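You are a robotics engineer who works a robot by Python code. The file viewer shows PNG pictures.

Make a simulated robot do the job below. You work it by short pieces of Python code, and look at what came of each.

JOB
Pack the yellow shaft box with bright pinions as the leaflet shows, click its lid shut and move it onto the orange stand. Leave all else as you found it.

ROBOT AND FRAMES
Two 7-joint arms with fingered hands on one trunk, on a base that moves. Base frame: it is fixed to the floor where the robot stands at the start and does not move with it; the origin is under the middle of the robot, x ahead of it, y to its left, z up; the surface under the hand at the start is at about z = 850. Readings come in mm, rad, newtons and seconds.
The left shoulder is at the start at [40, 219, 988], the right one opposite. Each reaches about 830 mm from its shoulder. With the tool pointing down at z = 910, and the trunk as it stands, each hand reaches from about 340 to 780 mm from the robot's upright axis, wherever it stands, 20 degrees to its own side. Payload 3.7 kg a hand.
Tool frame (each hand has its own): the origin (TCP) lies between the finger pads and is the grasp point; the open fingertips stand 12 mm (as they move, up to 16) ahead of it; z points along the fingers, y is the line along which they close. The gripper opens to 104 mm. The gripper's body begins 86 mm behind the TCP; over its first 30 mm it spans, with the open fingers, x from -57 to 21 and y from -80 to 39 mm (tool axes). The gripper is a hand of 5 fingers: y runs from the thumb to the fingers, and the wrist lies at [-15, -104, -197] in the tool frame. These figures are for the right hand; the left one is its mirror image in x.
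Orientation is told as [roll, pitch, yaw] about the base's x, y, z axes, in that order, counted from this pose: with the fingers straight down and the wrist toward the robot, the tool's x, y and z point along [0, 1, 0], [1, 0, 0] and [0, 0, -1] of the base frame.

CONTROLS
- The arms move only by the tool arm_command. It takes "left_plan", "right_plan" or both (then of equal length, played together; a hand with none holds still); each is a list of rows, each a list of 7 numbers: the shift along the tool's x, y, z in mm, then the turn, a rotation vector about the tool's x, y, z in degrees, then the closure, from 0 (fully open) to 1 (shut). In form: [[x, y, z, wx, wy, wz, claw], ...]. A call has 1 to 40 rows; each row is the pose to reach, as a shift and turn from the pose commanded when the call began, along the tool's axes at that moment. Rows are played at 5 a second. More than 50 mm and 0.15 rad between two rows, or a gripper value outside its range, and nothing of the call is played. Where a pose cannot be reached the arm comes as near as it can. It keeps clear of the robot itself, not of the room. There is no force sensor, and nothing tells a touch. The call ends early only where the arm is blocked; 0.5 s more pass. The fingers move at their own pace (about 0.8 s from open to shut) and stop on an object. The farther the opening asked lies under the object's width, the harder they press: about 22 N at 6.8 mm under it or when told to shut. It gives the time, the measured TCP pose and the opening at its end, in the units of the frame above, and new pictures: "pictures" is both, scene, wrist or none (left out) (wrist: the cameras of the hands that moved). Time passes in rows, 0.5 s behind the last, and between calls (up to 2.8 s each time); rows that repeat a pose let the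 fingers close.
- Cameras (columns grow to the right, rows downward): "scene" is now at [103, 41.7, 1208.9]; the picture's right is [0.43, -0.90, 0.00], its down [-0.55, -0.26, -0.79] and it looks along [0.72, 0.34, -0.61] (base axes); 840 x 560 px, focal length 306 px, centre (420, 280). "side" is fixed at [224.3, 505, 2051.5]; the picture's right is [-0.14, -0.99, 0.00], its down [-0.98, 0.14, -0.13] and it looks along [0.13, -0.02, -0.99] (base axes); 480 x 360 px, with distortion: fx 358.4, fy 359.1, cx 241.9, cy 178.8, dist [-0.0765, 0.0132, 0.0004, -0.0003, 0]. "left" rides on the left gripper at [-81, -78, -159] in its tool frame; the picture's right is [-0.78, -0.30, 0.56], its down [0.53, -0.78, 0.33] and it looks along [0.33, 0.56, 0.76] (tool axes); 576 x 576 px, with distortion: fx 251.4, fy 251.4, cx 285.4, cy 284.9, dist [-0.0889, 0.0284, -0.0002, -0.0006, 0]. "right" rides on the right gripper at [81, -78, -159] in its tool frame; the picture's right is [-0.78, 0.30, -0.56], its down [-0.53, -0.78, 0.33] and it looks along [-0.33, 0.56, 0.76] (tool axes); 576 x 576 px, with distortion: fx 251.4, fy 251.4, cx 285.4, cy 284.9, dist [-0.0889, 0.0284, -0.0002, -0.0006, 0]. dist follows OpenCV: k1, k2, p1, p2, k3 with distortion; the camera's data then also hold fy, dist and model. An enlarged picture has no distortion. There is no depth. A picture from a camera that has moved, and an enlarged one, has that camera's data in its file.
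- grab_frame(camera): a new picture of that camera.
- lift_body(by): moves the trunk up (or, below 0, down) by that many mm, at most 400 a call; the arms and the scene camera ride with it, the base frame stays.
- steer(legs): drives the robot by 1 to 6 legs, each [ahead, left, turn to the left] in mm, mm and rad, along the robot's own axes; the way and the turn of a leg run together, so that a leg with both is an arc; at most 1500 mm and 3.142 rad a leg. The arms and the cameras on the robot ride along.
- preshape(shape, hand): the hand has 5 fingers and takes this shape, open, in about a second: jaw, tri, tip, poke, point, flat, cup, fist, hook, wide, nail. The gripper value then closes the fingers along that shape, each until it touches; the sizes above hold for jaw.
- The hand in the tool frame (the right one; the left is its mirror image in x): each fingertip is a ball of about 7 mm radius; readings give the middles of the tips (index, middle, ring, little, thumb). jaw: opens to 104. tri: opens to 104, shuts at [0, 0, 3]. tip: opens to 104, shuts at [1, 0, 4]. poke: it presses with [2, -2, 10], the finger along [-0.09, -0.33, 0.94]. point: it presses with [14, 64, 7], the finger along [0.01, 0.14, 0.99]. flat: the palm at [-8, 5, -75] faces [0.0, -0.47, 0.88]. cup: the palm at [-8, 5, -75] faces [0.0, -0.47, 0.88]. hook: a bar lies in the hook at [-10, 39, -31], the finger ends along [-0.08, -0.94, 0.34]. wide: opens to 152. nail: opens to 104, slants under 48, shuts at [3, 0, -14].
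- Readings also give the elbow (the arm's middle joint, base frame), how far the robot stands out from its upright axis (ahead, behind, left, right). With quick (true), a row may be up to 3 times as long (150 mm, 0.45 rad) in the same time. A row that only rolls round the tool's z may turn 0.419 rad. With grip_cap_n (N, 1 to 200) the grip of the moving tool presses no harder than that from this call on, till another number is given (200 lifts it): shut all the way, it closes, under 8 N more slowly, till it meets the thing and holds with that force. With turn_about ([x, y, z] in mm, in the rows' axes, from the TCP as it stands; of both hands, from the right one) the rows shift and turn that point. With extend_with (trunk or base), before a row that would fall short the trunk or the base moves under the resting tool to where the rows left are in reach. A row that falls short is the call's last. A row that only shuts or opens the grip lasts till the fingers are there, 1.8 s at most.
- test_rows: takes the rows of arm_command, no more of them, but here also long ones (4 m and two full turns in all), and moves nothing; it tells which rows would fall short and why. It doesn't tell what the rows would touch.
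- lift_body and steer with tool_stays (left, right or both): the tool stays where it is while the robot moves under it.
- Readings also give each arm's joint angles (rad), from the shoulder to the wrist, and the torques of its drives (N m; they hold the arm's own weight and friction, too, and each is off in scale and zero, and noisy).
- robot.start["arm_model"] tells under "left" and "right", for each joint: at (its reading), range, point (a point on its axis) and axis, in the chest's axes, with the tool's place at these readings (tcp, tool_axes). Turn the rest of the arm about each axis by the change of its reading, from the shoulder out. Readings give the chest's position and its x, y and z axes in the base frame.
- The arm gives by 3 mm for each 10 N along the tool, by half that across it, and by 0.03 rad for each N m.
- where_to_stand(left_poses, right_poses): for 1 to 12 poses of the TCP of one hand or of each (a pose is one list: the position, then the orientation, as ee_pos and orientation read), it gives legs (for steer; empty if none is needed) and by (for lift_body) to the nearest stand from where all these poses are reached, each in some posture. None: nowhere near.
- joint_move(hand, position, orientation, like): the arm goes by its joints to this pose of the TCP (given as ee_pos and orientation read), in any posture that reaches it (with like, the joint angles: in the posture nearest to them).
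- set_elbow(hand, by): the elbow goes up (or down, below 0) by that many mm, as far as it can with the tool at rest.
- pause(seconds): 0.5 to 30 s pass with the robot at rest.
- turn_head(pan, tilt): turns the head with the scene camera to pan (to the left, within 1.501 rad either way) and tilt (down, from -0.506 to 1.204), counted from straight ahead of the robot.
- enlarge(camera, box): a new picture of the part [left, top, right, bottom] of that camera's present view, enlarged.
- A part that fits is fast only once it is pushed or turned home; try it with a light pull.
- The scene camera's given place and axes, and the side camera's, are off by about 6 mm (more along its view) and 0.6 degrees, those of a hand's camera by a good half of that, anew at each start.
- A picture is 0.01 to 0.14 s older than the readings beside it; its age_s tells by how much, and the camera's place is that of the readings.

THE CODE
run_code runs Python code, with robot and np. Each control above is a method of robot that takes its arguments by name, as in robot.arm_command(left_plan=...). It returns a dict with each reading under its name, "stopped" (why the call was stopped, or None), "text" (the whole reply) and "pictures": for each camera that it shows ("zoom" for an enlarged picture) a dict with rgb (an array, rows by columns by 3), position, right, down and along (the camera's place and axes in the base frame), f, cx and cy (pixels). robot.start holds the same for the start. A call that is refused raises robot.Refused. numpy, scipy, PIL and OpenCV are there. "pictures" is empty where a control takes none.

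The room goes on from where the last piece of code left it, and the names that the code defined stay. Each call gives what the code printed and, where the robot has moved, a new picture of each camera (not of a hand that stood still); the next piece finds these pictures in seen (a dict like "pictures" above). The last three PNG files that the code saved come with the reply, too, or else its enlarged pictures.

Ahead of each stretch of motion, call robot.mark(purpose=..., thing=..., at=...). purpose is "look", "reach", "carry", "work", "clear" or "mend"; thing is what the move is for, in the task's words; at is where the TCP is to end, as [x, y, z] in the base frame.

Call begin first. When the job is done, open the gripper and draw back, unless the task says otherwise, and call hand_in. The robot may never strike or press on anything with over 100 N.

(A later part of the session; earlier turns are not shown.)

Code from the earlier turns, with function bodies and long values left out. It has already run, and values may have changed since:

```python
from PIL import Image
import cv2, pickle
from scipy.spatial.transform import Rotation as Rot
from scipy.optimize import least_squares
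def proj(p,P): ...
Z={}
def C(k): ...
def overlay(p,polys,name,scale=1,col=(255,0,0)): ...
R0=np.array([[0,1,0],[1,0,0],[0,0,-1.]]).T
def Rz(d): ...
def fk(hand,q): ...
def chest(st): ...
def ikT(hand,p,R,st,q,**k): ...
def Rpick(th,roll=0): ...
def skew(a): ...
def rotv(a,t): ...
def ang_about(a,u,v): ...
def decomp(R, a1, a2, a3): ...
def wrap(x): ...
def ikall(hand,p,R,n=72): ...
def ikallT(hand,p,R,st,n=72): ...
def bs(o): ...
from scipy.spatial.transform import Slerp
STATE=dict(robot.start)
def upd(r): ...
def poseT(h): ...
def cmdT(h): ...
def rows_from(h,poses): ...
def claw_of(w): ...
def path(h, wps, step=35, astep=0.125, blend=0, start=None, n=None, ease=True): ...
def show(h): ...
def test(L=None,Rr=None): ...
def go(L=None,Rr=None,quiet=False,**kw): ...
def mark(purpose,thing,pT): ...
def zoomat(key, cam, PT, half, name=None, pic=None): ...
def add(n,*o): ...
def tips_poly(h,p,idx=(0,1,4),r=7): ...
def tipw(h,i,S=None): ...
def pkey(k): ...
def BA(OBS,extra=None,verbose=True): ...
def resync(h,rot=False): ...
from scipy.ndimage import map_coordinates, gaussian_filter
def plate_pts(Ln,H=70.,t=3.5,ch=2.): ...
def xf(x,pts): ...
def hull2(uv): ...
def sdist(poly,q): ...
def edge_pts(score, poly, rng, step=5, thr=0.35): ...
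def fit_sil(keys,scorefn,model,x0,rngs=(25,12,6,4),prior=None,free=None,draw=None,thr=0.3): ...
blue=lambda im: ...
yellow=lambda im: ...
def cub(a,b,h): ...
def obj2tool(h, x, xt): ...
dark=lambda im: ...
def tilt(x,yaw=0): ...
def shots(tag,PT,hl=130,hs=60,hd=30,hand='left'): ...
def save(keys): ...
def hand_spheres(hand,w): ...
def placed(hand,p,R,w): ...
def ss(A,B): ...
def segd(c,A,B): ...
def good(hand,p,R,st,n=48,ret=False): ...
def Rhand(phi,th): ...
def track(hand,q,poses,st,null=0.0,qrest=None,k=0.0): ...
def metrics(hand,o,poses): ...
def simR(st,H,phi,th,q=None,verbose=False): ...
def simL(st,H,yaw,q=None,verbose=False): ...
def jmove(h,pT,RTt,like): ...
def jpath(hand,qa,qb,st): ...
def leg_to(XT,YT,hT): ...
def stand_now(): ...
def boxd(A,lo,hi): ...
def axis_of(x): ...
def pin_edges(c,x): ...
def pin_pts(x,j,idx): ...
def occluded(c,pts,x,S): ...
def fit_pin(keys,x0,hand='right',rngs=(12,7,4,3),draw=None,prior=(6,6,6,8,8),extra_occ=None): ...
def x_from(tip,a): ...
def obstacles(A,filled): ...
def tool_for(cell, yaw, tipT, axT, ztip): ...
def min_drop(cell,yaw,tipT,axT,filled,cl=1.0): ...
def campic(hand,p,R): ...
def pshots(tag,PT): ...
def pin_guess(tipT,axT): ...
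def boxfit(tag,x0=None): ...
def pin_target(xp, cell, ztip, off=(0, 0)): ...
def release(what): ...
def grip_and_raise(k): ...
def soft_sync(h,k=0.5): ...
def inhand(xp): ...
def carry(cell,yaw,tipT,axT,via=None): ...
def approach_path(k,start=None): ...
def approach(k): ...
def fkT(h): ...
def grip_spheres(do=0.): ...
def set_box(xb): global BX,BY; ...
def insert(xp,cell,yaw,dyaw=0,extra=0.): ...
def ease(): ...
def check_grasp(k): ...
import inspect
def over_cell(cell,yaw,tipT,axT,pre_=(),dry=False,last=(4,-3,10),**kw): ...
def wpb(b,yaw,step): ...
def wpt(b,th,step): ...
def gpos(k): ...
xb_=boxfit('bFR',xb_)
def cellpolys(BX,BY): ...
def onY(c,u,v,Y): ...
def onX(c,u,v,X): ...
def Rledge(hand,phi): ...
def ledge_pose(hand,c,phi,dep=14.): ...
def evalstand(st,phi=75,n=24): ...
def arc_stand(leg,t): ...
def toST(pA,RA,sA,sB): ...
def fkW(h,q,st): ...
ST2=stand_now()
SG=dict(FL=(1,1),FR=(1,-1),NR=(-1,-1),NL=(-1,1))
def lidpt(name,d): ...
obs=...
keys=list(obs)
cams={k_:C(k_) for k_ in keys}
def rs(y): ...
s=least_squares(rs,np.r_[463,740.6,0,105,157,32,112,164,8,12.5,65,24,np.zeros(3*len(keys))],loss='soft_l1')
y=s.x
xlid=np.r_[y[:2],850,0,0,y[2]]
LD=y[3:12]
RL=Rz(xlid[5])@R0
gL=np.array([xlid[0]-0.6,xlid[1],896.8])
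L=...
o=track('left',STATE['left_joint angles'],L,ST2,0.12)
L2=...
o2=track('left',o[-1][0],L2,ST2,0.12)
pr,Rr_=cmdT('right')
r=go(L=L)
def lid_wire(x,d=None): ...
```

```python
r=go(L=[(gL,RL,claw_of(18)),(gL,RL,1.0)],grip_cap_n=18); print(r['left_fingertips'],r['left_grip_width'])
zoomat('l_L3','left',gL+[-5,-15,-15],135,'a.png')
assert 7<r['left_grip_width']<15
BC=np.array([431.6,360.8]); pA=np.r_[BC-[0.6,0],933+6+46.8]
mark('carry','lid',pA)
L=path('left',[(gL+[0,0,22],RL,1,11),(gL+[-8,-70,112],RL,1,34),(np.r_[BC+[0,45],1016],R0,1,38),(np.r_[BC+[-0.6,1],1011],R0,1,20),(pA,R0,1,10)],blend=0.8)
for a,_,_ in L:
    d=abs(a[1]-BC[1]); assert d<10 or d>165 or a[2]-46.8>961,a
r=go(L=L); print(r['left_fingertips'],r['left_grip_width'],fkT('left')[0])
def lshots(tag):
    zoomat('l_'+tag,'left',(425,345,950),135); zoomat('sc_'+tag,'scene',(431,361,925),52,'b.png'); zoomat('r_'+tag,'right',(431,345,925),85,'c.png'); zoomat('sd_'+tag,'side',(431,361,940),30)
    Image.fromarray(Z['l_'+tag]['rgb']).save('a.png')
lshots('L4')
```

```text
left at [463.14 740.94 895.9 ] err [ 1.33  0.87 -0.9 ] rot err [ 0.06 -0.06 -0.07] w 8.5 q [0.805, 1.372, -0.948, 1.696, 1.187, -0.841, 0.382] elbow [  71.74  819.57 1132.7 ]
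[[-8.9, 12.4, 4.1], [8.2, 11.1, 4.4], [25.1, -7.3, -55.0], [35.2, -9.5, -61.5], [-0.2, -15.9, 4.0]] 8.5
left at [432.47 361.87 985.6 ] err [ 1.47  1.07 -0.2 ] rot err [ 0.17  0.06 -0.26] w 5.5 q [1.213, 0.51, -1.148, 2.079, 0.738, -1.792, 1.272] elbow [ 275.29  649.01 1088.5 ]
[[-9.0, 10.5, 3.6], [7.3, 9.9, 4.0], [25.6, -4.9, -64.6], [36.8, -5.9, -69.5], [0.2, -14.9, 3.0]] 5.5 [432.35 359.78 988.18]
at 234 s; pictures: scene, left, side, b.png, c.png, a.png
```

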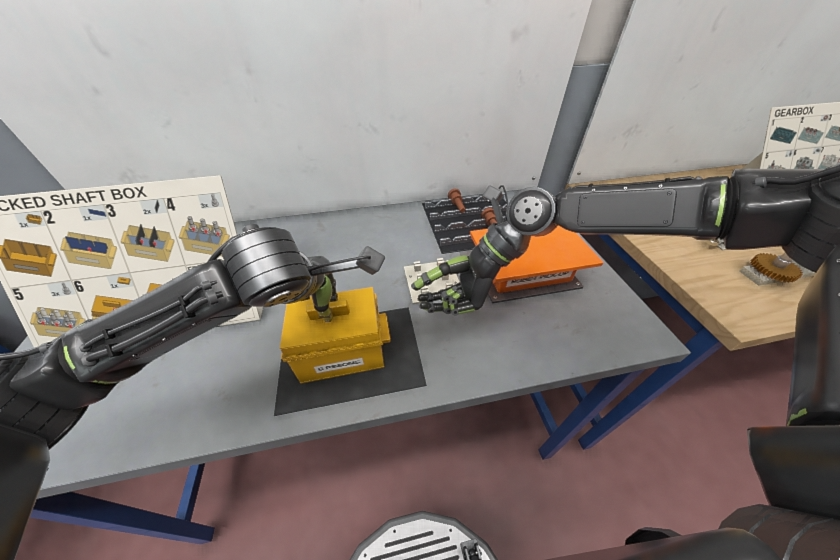

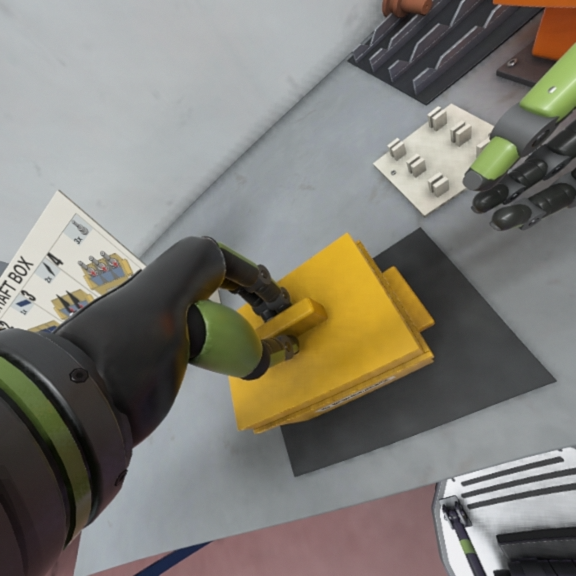

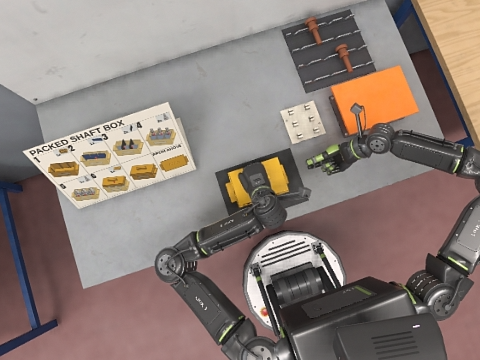

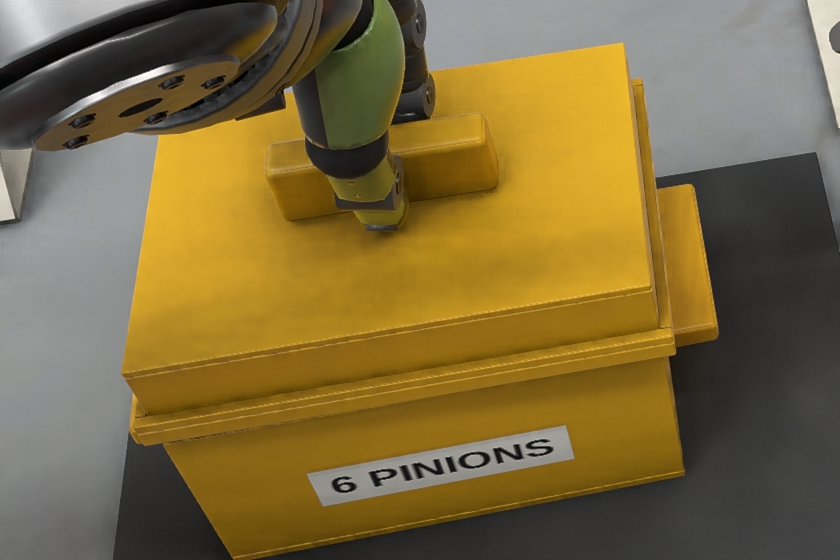

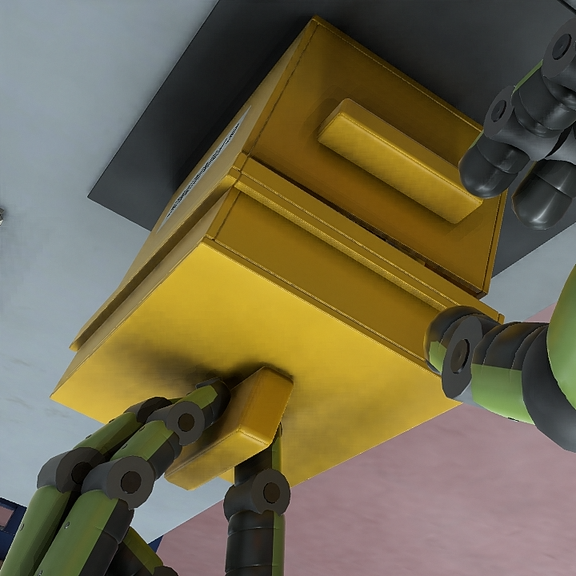

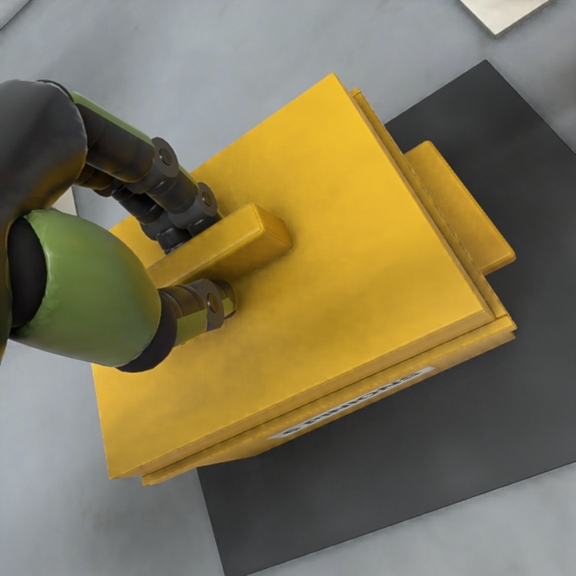

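```python
DIM0=dict(a=104.2,b=155.6,h=80.1,lw=62.5,ld=18.,lz=57.3,lt=8.,H=33.1,sa=112.2,sb=163.4,sh=9.5,la=104.5,lb=155.9)
def cubz(x0,x1,y0,y1,z0,z1): return np.array([(x,y,z) for x in (x0,x1) for y in (y0,y1) for z in (z0,z1)],float)
def parts(kind,D):
    if kind=='box':
        return [cubz(-D['a']/2,D['a']/2,-D['b']/2,D['b']/2,0,D['h'])]+[cubz(-D['lw']/2,D['lw']/2,s*D['b']/2,s*(D['b']/2+D['ld']),D['lz']-D['lt'],D['lz']) for s in (-1,1)]
    return [cubz(-D['la']/2,D['la']/2,-D['lb']/2,D['lb']/2,D['sh']-1,D['H']),cubz(-D['sa']/2,D['sa']/2,-D['sb']/2,D['sb']/2,0,D['sh']),cubz(-6,6,-33,33,D['H'],D['H']+25)]
EDG=[(i,j) for i in range(8) for j in range(i+1,8) if bin(i^j).count('1')==1]
def camoff(c,o):
    c2=dict(c); dR=Rot.from_rotvec(np.radians(o[3:6])).as_matrix(); c2['position']=np.array(c['position'])+o[:3]
    for k_ in ('right','down','along'): c2[k_]=dR@np.array(c[k_])
    return c2
def sil_obs(c,objs,D,rng,sc,bg):
    # objs: list of (kind,x); returns (obj,part,edge,t,uv,n)
    hulls=[];PP=[]
    for oi,(kind,x) in enumerate(objs):
        for pi,P in enumerate(parts(kind,D)):
            uv=proj(c,xf(x,P)); hulls.append(cv2.convexHull(uv.astype(np.float32))); PP.append((oi,pi,uv,kind,xf(x,P)))
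    Hh,Ww=sc.shape; out=[]
    for (oi,pi,uv,kind,W),hl in zip(PP,hulls):
        if kind=='lid' and pi==2: continue
        for ei,(i,j) in enumerate(EDG):
            Lp=np.linalg.norm(uv[j]-uv[i]); L3=np.linalg.norm(W[j]-W[i])
            if Lp<12: continue
            d=(uv[j]-uv[i])/Lp; n=np.array([d[1],-d[0]])
            if n@((uv[i]+uv[j])/2-uv.mean(0))<0: n=-n
            m_=min(0.4,2.5/L3); ts=np.linspace(m_,1-m_,max(int(Lp/7),2)); qs=proj(c,W[i]+ts[:,None]*(W[j]-W[i]))
            for t,q in zip(ts,qs):
                if any(cv2.pointPolygonTest(h_,tuple(map(float,q+n*e_)),False)>0 for h_ in hulls for e_ in (0.7,4)): continue
                s=np.arange(-rng-3,rng+3.01,.25); Q=q+s[:,None]*n
                if Q.min()<1 or Q[:,0].max()>Ww-2 or Q[:,1].max()>Hh-2: continue
                v=map_coordinates(sc,[Q[:,1],Q[:,0]],order=1); g_=v[:-8]-v[8:]; kk=g_[8:-8].argmax()+8
                a_,b_=v[max(kk-6,0)],v[min(kk+14,len(v)-1)]
                if g_[kk]<14 or b_>14 or not bg[int(Q[min(kk+20,len(v)-1),1]),int(Q[min(kk+20,len(v)-1),0])]: continue
                mid=(a_+b_)/2; seg_=v[max(kk-6,0):kk+15]; z_=np.where((seg_[:-1]>=mid)&(seg_[1:]<mid))[0]
                if not len(z_): continue
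                z_=z_[-1]; ss_=s[max(kk-6,0)+z_]+0.25*(seg_[z_]-mid)/(seg_[z_]-seg_[z_+1])
                out.append((oi,pi,i,j,t,*(q+ss_*n),*n))
    return np.array(out)
def bundle(views,X0,freeX,D0,freeD=(),rngs=(12,6,3,3),draw=None,pri=(1.,1.,1.,0.15,0.15,0.15),extra=None,verbose=True):
    # views: {key:[object names]}, X0: {name:(kind,x6)}, freeX: {name:[idx]}
    keys=list(views); cams=[C(k_) for k_ in keys]; S=[];BG=[]
    for c in cams:
        im=gaussian_filter(c['rgb'].astype(float),(0.6,0.6,0)); S.append((im[...,0]+im[...,1])/2-im[...,2]); BG.append(im.max(2)>32)
    fx=[(n,i) for n in freeX for i in freeX[n]]
    def unpack(y):
        X={n:(X0[n][0],np.array(X0[n][1],float)) for n in X0}
        for (n,i),v in zip(fx,y): X[n][1][i]=v
        D=dict(D0); D.update(zip(freeD,y[len(fx):])); O=y[len(fx)+len(freeD):].reshape(-1,6); return X,D,O
    y=np.r_[[X0[n][1][i] for n,i in fx],[D0[k_] for k_ in freeD],np.zeros(6*len(keys))]; y0=y.copy()
    for rng in rngs:
        X,D,O=unpack(y); OB=[sil_obs(camoff(c,o),[X[n] for n in views[k_]],D,rng,s_,b_) for c,o,k_,s_,b_ in zip(cams,O,keys,S,BG)]
        def res(y,split=False):
            X,D,O=unpack(y); out=[]
            for c,o,k_,ob in zip(cams,O,keys,OB):
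                if not len(ob): out.append(np.zeros(0)); continue
                W=np.array([[xf(X[n][1],P) for P in parts(X[n][0],D)] for n in views[k_]]); I=ob[:,:4].astype(int)
                P=W[I[:,0],I[:,1],I[:,2]]*(1-ob[:,4:5])+W[I[:,0],I[:,1],I[:,3]]*ob[:,4:5]
                out.append(((proj(camoff(c,o),P)-ob[:,5:7])*ob[:,7:9]).sum(1))
            if split: return out
            ex=[extra(X,D,{k_:camoff(c,o) for k_,c,o in zip(keys,cams,O)})] if extra else []
            return np.concatenate(out+ex+[(O/np.array(pri)).ravel()*1.5,(y-y0)[:len(fx)+len(freeD)]/8])
        sol=least_squares(res,y,loss='cauchy',f_scale=max(rng/4,0.8)); y=sol.x
    X,D,O=unpack(y); sd=np.sqrt(np.diag(np.linalg.inv(sol.jac.T@sol.jac)))*1.5
    if verbose:
        for n in freeX: print(n,X[n][1].round(2),'sd',[round(s_,2) for (m_,i),s_ in zip(fx,sd) if m_==n])
        if freeD: print({k_:round(D[k_],2) for k_ in freeD})
        for k_,o,r_ in zip(keys,O,res(y,True)): print(' ',k_,o.round(2),len(r_),np.median(np.abs(r_)).round(2) if len(r_) else '')
    if draw:
        for k_,nm in draw.items():
            i=keys.index(k_); c=camoff(cams[i],O[i]); im=c['rgb'].copy()
            for n in views[k_]:
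                for P in parts(X[n][0],D):
                    uv=proj(c,xf(X[n][1],P))
                    for a_,b_ in EDG: cv2.line(im,tuple(np.round(uv[a_]*16).astype(int)),tuple(np.round(uv[b_]*16).astype(int)),(255,0,0) if X[n][0]=='lid' else (0,0,255),1,cv2.LINE_AA,4)
            for q in OB[i][:,5:7]: cv2.circle(im,tuple(np.round(q).astype(int)),1,(0,255,0),-1)
            Image.fromarray(im).save(nm)
    return X,D,O
X0={'box':('box',[431.6,360.8,852.8,0,0,0]),'lid0':('lid',xlid.copy())}
views={k_:['lid0'] for k_ in ('sc_L1','l_L1','r_L1','l_lid2','sc_L2','l_L2')}; views.update({k_:['box'] for k_ in ('l_B1','sc_B1','r_B1','l_full','sc_full')})
X1,DIM,O=bundle(views,X0,{'box':[0,1,5],'lid0':[0,1,5]},DIM0,freeD=list(DIM0),draw={'sc_L1':'a.png','sc_B1':'b.png','r_B1':'c.png'})
```

```text
box [431.75 360.78 852.8    0.     0.     0.05] sd [np.float64(0.94), np.float64(1.04), np.float64(0.09)]
lid0 [462.55 740.07 850.     0.     0.    -0.36] sd [np.float64(0.92), np.float64(1.24), np.float64(0.07)]
{'a': np.float64(104.82), 'b': np.float64(155.89), 'h': np.float64(79.45), 'lw': np.float64(63.53), 'ld': np.float64(19.04), 'lz': np.float64(58.6), 'lt': np.float64(7.68), 'H': np.float64(33.52), 'sa': np.float64(112.14), 'sb': np.float64(163.19), 'sh': np.float64(10.44), 'la': np.float64(104.65), 'lb': np.float64(155.75)}
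  sc_L1 [-0.71 -0.62  0.1  -0.    0.01  0.01] 271 0.04
  l_L1 [-0.   -0.22 -0.72 -0.03  0.   -0.04] 188 0.06
  r_L1 [ 0.02  0.36 -0.3   0.15  0.03  0.  ] 168 0.07
  l_lid2 [ 0.25  0.54 -0.04  0.01  0.01  0.02] 154 0.04
  sc_L2 [-1.14 -0.17  0.1  -0.02 -0.02  0.01] 226 0.05
  l_L2 [ 0.84  2.94 -0.54 -0.03 -0.02  0.  ] 179 0.09
  l_B1 [ 0.55 -0.49 -1.34  0.01 -0.01 -0.02] 158 0.07
  sc_B1 [-0.1  -0.11 -0.03 -0.01  0.04 -0.01] 270 0.09
  r_B1 [ 0.23  0.3   0.04  0.09 -0.   -0.01] 97 0.06
  l_full [-0.29  0.6   0.43  0.06  0.03  0.17] 197 0.09
  sc_full [-0.16 -0.13 -0.14 -0.   -0.04  0.01] 179 0.06
at 234 s; pictures: a.png, b.png, c.png
```

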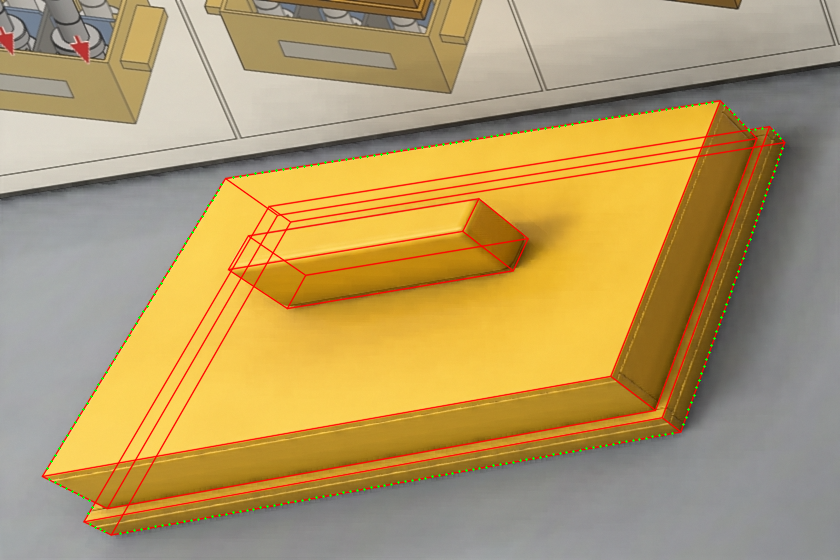

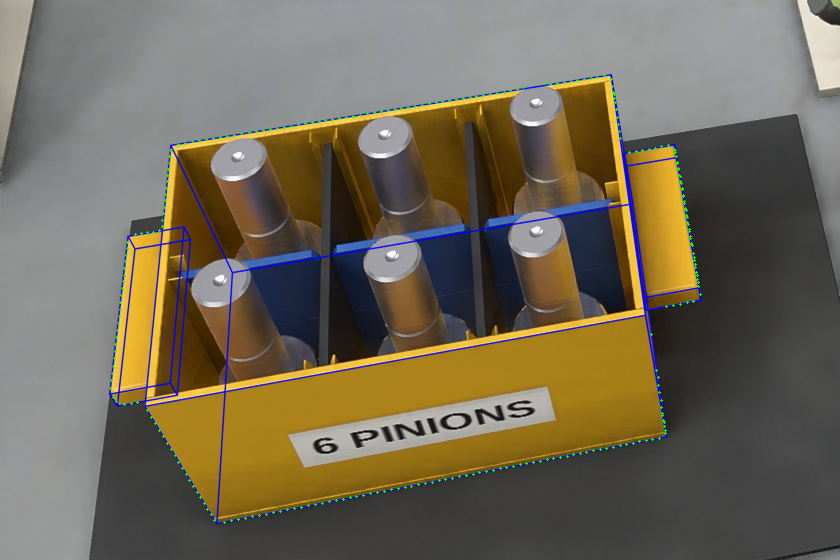

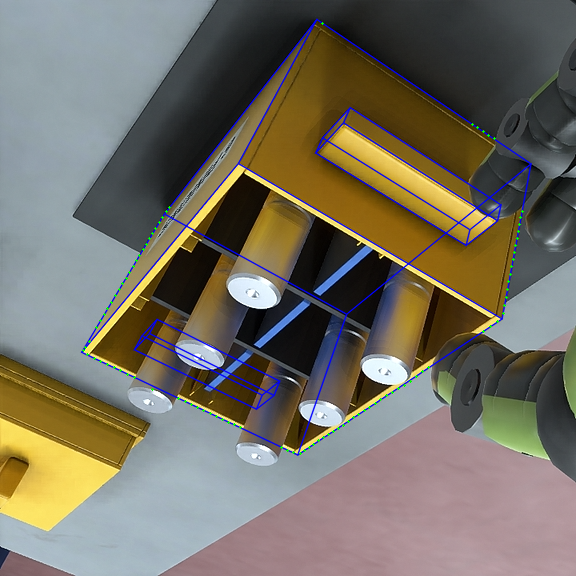

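```python
src=inspect.getsource(bundle).replace('im.max(2)>32','im.max(2)>10'); exec(src)
DIM={k_:float(v) for k_,v in DIM.items()}
xB=X1['box'][1].copy()
def lidfit(tag,x0,keys=('sc','r','l'),rngs=(16,8,4,3,3),draw=True):
    X,D,O=bundle({k_+'_'+tag:['box','lid'] for k_ in keys},{'box':('box',xB),'lid':('lid',x0)},{'lid':[0,1,2,3,4,5]},DIM,rngs=rngs,draw={k_+'_'+tag:n+'.png' for k_,n in zip(keys,'abc')} if draw else None,pri=(1.3,1.3,1.3,.15,.15,.15))
    x=X['lid'][1]; print('lid - box: xy',(x[:2]-xB[:2]).round(2),'skirt bottom over rim',round(x[2]-xB[2]-DIM['h'],2),'tilt',x[3:5].round(2),'yaw',round(x[5]-xB[5],2)); return x
xl=lidfit('L4',np.array([430,360.5,939,0,0,0.]))
for ks in (('sc','r'),('sc','l'),('r','l')): lidfit('L4',xl,ks,(4,3),False)
```

```text
lid [430.7  359.23 938.39  -0.89   1.08  -1.21] sd [np.float64(0.13), np.float64(0.11), np.float64(0.23), np.float64(0.15), np.float64(0.22), np.float64(0.1)]
  sc_L4 [-0.28  0.13 -0.14 -0.01  0.02  0.01] 247 0.08
  r_L4 [ 0.8  -0.25 -0.05  0.07 -0.01  0.03] 159 0.06
  l_L4 [ 0.19  0.83 -1.69 -0.04  0.01 -0.06] 163 0.07
lid - box: xy [-1.05 -1.55] skirt bottom over rim 6.15 tilt [-0.89  1.08] yaw -1.26
lid [430.72 359.27 938.34  -0.94   1.07  -1.22] sd [np.float64(0.15), np.float64(0.12), np.float64(0.24), np.float64(0.15), np.float64(0.25), np.float64(0.12)]
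  sc_L4 [-0.34  0.2  -0.14 -0.01  0.02  0.01] 246 0.09
  r_L4 [ 0.77 -0.11  0.03  0.04  0.    0.02] 158 0.06
lid - box: xy [-1.03 -1.51] skirt bottom over rim 6.1 tilt [-0.94  1.07] yaw -1.27
lid [430.72 359.22 938.41  -0.77   1.14  -1.14] sd [np.float64(0.22), np.float64(0.12), np.float64(0.36), np.float64(0.2), np.float64(0.33), np.float64(0.13)]
  sc_L4 [-0.15  0.02 -0.16  0.    0.03  0.01] 247 0.09
  l_L4 [ 0.18  0.72 -1.67 -0.02  0.01 -0.05] 163 0.07
lid - box: xy [-1.03 -1.56] skirt bottom over rim 6.16 tilt [-0.77  1.14] yaw -1.19
lid [430.65 359.2  938.39  -0.92   1.02  -1.25] sd [np.float64(0.16), np.float64(0.19), np.float64(0.34), np.float64(0.18), np.float64(0.26), np.float64(0.13)]
  r_L4 [ 0.72 -0.22  0.05  0.06 -0.02  0.03] 159 0.06
  l_L4 [ 0.17  0.76 -1.77 -0.03  0.   -0.06] 163 0.07
lid - box: xy [-1.1  -1.58] skirt bottom over rim 6.14 tilt [-0.92  1.02] yaw -1.29
at 234 s; pictures: a.png, b.png, c.png
```

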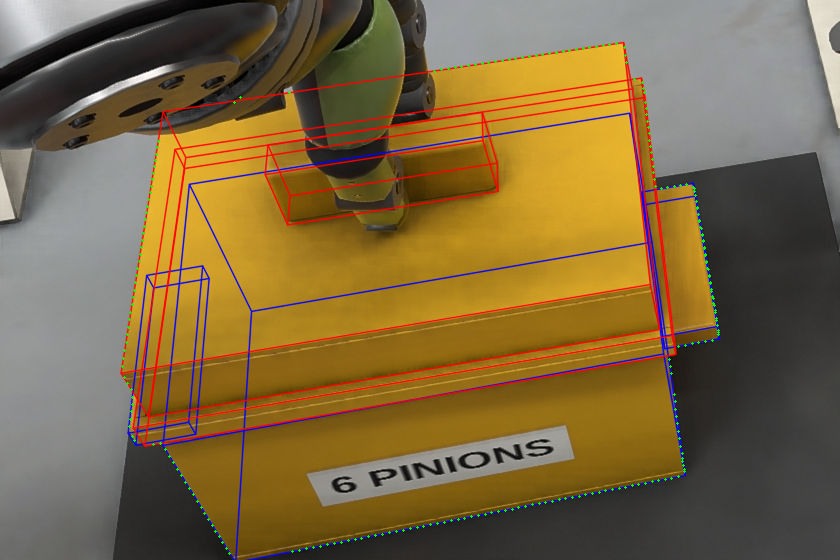

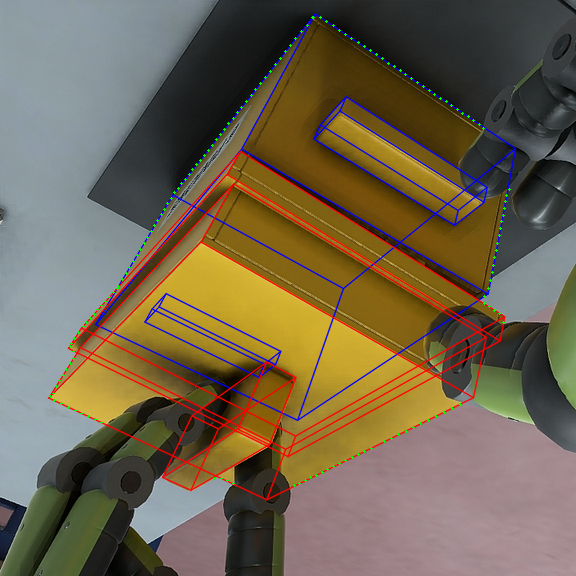

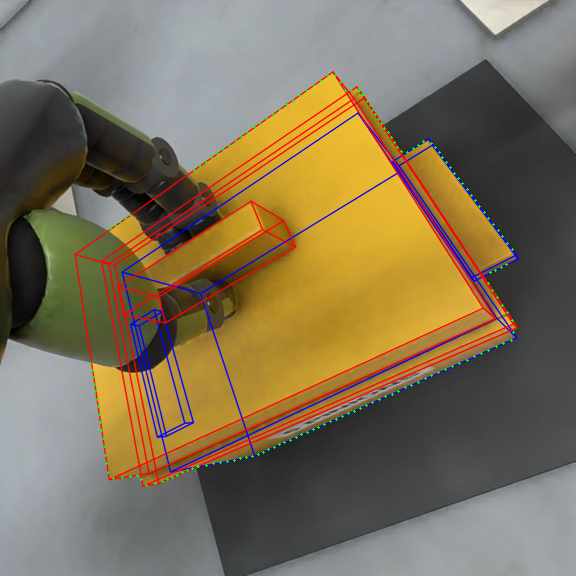

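```python
def lid_target(xl,gap):
    pc,Rc=cmdT('left'); Rl=Rot.from_rotvec(np.radians(xl[3:6])).as_matrix(); dR=Rz(xB[5])@Rl.T
    tgt=np.r_[xB[:2],xB[2]+DIM['h']+gap]
    return tgt+dR@(pc-xl[:3]),dR@Rc
p1,R1=lid_target(xl,4.5); p2,_=lid_target(xl,1.8)
r=go(L=[(p1,R1,1),(p2,R1,1)]); print(r['left_fingertips'])
lshots('L5'); xl=lidfit('L5',np.r_[xB[:2],934,0,0,0],rngs=(10,5,3,3))
```

```text
left at [431.87 363.01 982.2 ] err [0.74 1.4  0.73] rot err [-0.07 -0.11 -0.02] w 6.3 q [1.208, 0.503, -1.169, 2.087, 0.698, -1.812, 1.3] elbow [ 281.24  646.04 1084.5 ]
[[-8.7, 9.7, 4.4], [7.7, 8.9, 4.1], [25.6, -4.9, -64.6], [36.8, -5.9, -69.5], [-0.5, -13.8, 2.4]]
lid [432.41 361.63 934.51  -0.07  -1.16   3.96] sd [np.float64(0.13), np.float64(0.1), np.float64(0.23), np.float64(0.14), np.float64(0.24), np.float64(0.09)]
  sc_L5 [-0.08  0.05 -0.11 -0.01  0.04  0.02] 261 0.11
  r_L5 [ 0.31 -0.15  0.06  0.05 -0.05 -0.  ] 158 0.07
  l_L5 [-0.08  1.13 -0.75 -0.01 -0.   -0.04] 177 0.07
lid - box: xy [0.66 0.85] skirt bottom over rim 2.27 tilt [-0.07 -1.16] yaw 3.92
at 235 s; pictures: scene, left, side, a.png, b.png, c.png
```

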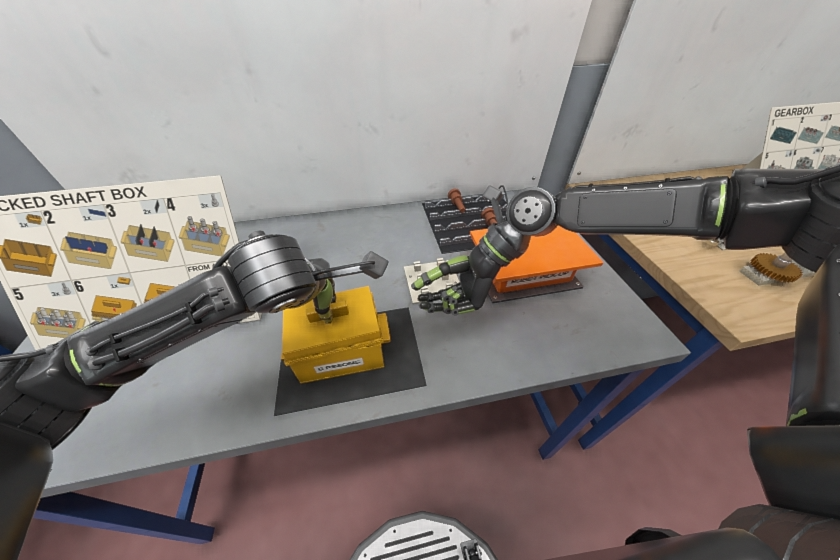

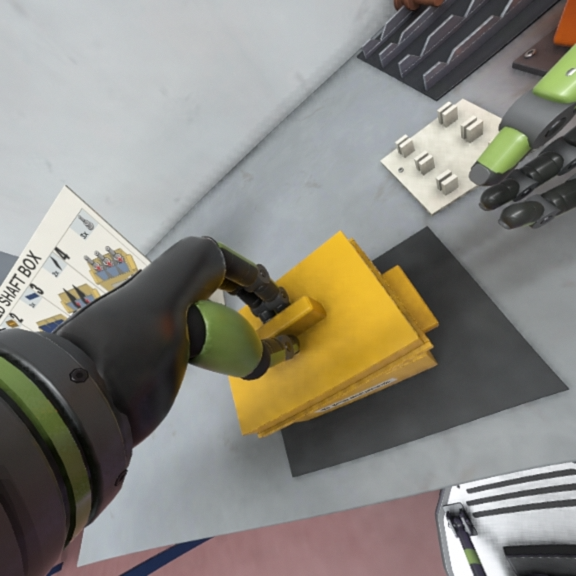

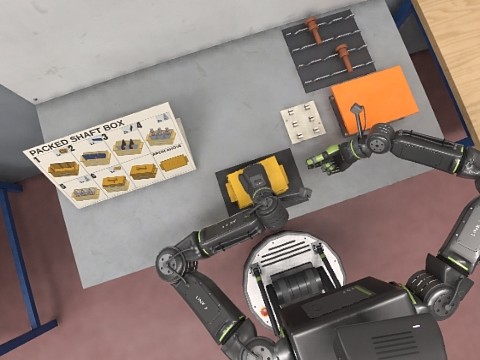

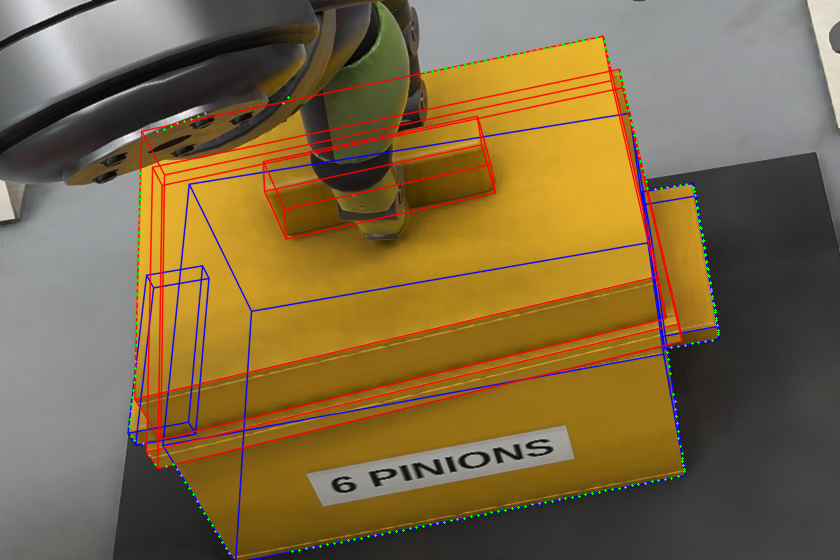

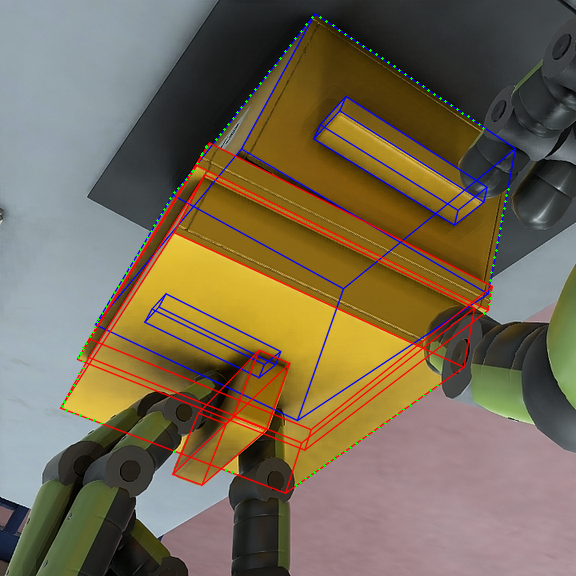

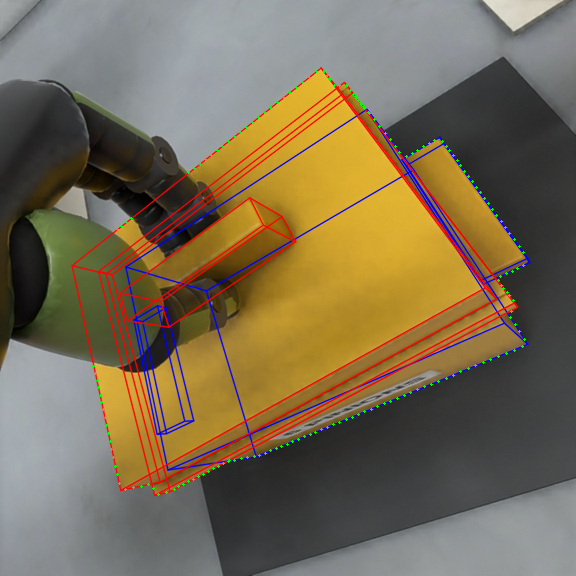

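```python
lshots('L6'); xl=lidfit('L6',xl,rngs=(10,5,3,3),draw=False)
print(robot.grab_frame(camera='left')['text'][:900])
def lid_in_hand(tag,x0):
    # left camera only, against the camera's own pose
    c=Z['l_'+tag]
    X,D,O=bundle({'l_'+tag:['lid']},{'lid':('lid',x0)},{'lid':[0,1,2,3,4,5]},DIM,rngs=(10,5,3),pri=(.01,)*6,verbose=False); return X['lid'][1]
print(lid_in_hand('L3',xlid).round(2))
```

```text
lid [432.41 361.63 934.52  -0.07  -1.17   3.96] sd [np.float64(0.13), np.float64(0.1), np.float64(0.23), np.float64(0.14), np.float64(0.24), np.float64(0.09)]
  sc_L6 [-0.08  0.06 -0.11 -0.01  0.04  0.02] 262 0.11
  r_L6 [ 0.35 -0.15  0.04  0.05 -0.04  0.  ] 158 0.07
  l_L6 [-0.09  1.14 -0.74 -0.01 -0.   -0.04] 177 0.06
lid - box: xy [0.66 0.85] skirt bottom over rim 2.27 tilt [-0.07 -1.17] yaw 3.92
taken
[462.02 739.45 851.28   0.32  -0.17  -0.29]
at 235 s; pictures: b.png, c.png, a.png
```

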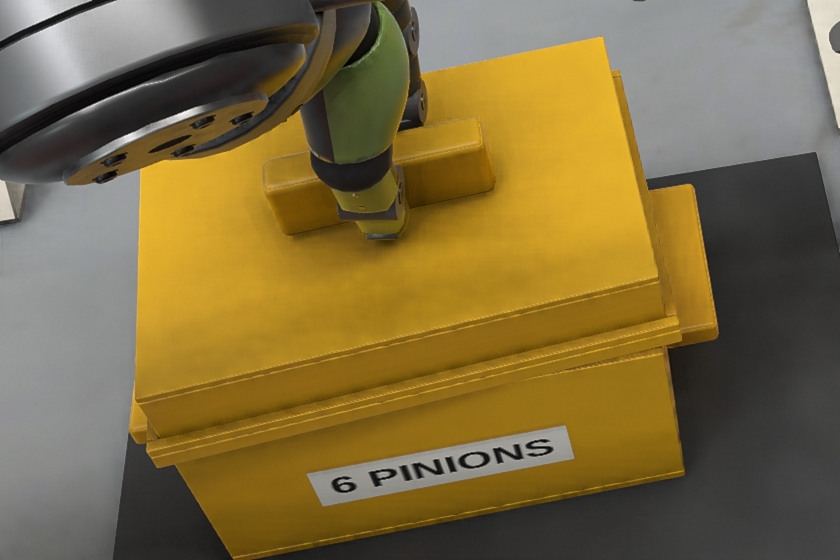

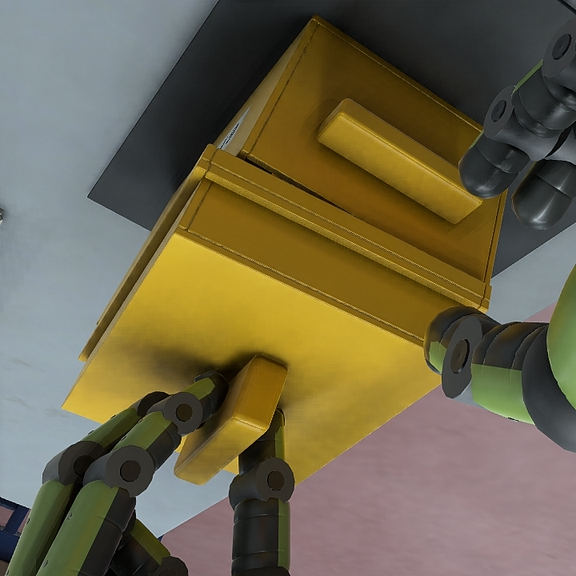

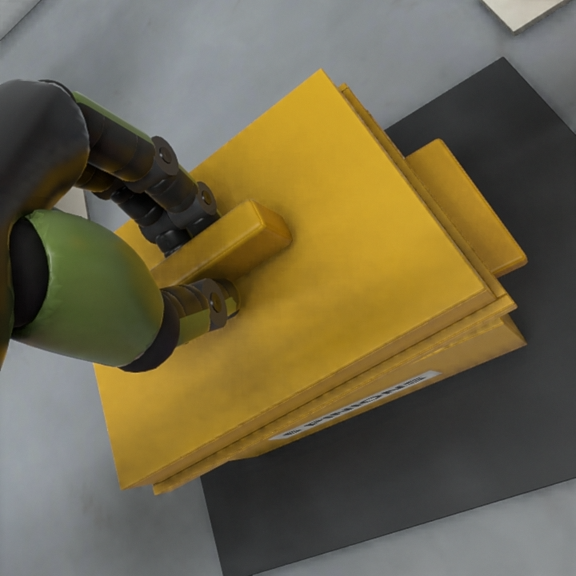

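```python
def inhand_lid(xl):
    pc,Rc=cmdT('left'); Rl=Rot.from_rotvec(np.radians(xl[3:6])).as_matrix()
    return ((xl[:3]-pc)@Rc).round(2),np.degrees(Rot.from_matrix(Rc.T@Rl@R0).as_rotvec()).round(2)
print('before',inhand_lid(xl))
p1,R1=lid_target(xl,2.4); pc,Rc=cmdT('left'); Rm=Slerp([0,1],Rot.from_matrix([Rc,R1]))(0.6).as_matrix()
r=go(L=[((pc*0.4+p1*0.6)+[0,0,0.4],Rm,1),(p1,R1,1)]); print(r['left_fingertips'],r['left_grip_width'],r['time_s'])
lshots('L7'); xl=lidfit('L7',np.r_[xB[:2],934.5,0,0,0],rngs=(14,7,3,3)); print('after',inhand_lid(xl))
```

```text
before (array([-0.72,  0.39, 46.96]), array([-0.05, -0.94, -2.72]))
left at [433.32 361.51 980.8 ] err [ 1.89  0.76 -0.82] rot err [-0.25  0.05  0.12] w 6.3 q [1.208, 0.52, -1.155, 2.079, 0.74, -1.765, 1.23] elbow [ 277.17  648.75 1084.4 ]
[[-8.7, 9.7, 4.4], [7.7, 8.9, 4.1], [25.6, -4.9, -64.6], [36.8, -5.9, -69.5], [-0.5, -13.8, 2.4]] 6.3 235.6
lid [431.39 360.53 934.39  -0.12   0.11   0.26] sd [np.float64(0.14), np.float64(0.1), np.float64(0.24), np.float64(0.15), np.float64(0.23), np.float64(0.09)]
  sc_L7 [ 0.09 -0.15 -0.16 -0.    0.04  0.04] 267 0.17
  r_L7 [ 0.5  -0.22  0.02  0.06 -0.04  0.03] 157 0.08
  l_L7 [ 0.39  1.38 -1.06 -0.05 -0.19  0.04] 183 0.17
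lid - box: xy [-0.36 -0.26] skirt bottom over rim 2.15 tilt [-0.12  0.11] yaw 0.21
after (array([-1.  ,  0.04, 47.21]), array([ 0.06, -1.06, -2.92]))
at 236 s; pictures: scene, left, side, a.png, b.png, c.png
```

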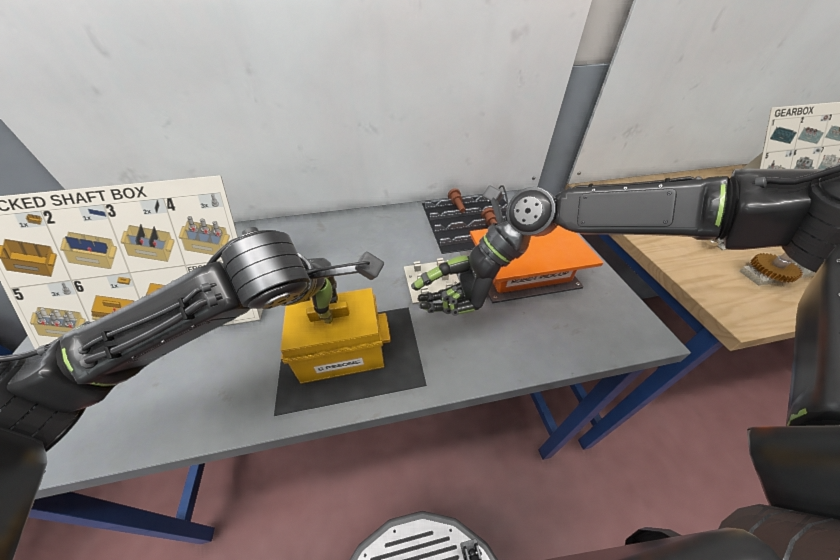

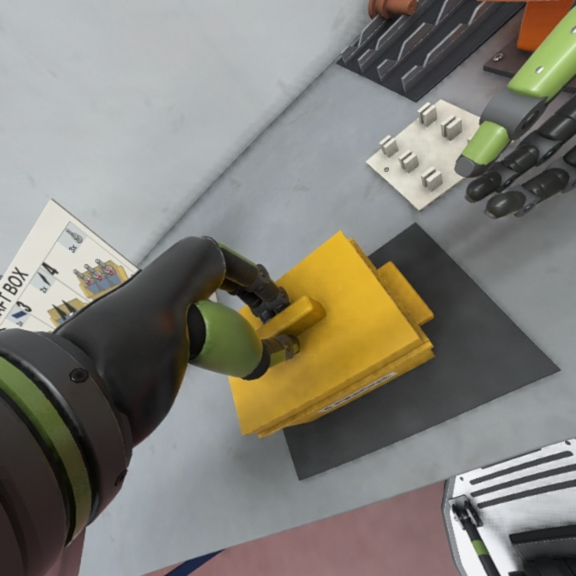

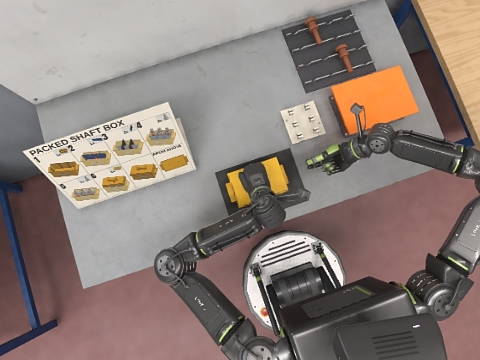

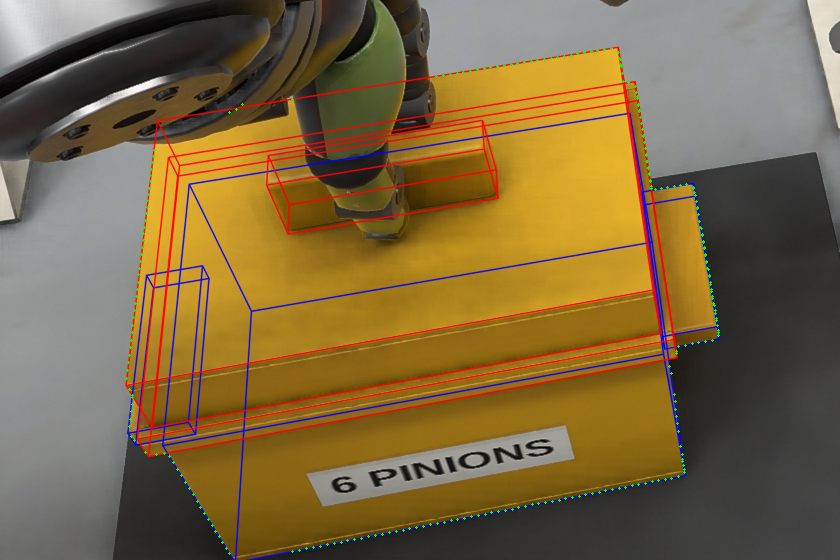

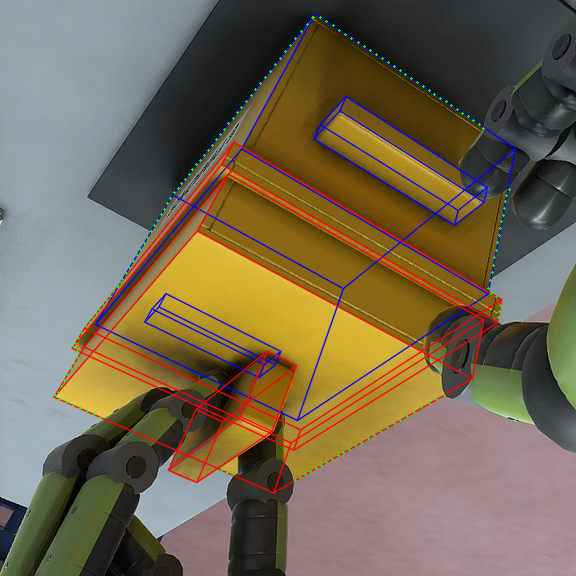

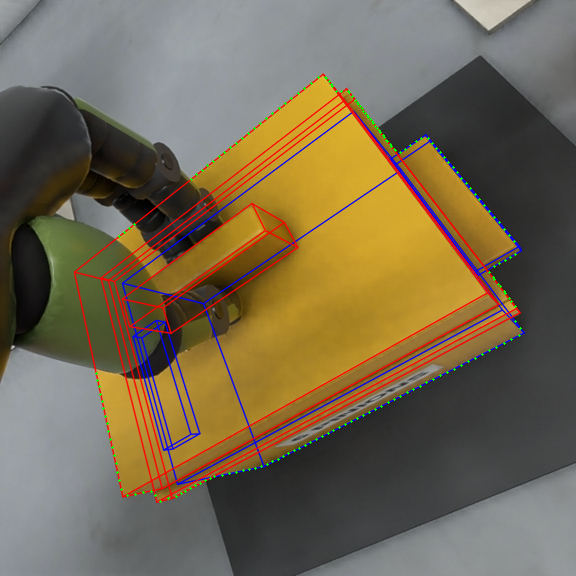

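```python
tau0=np.array(STATE['left_joint torques'])
def force(h,tau0):
    q=np.array(STATE[h+'_joint angles']); pp,RR,pts,axs=fk(h,q); J=np.cross(axs,(pp-pts)/1000.)
    F=np.linalg.lstsq(J,np.array(STATE[h+'_joint torques'])-tau0,rcond=None)[0]; return (Rz(stand_now()[2])@F).round(1)
P=[lid_target(xl,gp) for gp in (1.2,-0.8,-3,-5.5,-7.5)]
r=go(L=[(a,b,1) for a,b in P]); print(r['left_fingertips'],r['left_grip_width'],force('left',tau0))
lshots('L8'); xl=lidfit('L8',np.r_[xB[:2],927,0,0,0],rngs=(20,10,5,3,3)); print('after',inhand_lid(xl))
```

```text
left at [433.9  361.91 972.6 ] err [2.2  0.99 0.63] rot err [-0.03 -0.14 -0.07] w 5.9 q [1.204, 0.527, -1.183, 2.072, 0.728, -1.737, 1.234] elbow [ 276.9   653.18 1083.5 ]
[[-8.7, 9.7, 4.4], [7.7, 8.9, 4.1], [25.6, -4.9, -64.6], [36.8, -5.9, -69.5], [-0.2, -13.5, 2.9]] 5.9 [-0.1  1.2 -3.5]
lid [432.04 360.6  927.13   0.02   0.14  -0.21] sd [np.float64(0.13), np.float64(0.1), np.float64(0.23), np.float64(0.17), np.float64(0.24), np.float64(0.09)]
  sc_L8 [-0.09 -0.16  0.08  0.01  0.05  0.03] 269 0.16
  r_L8 [ 0.83 -0.42  0.06  0.1  -0.01  0.08] 154 0.08
  l_L8 [ 0.69  1.23 -0.29 -0.07 -0.03  0.04] 184 0.09
lid - box: xy [ 0.29 -0.18] skirt bottom over rim -5.12 tilt [0.02 0.14] yaw -0.26
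after (array([-1.12,  0.34, 44.83]), array([ 0.19, -1.04, -2.66]))
at 237 s; pictures: scene, left, side, a.png, b.png, c.png
```

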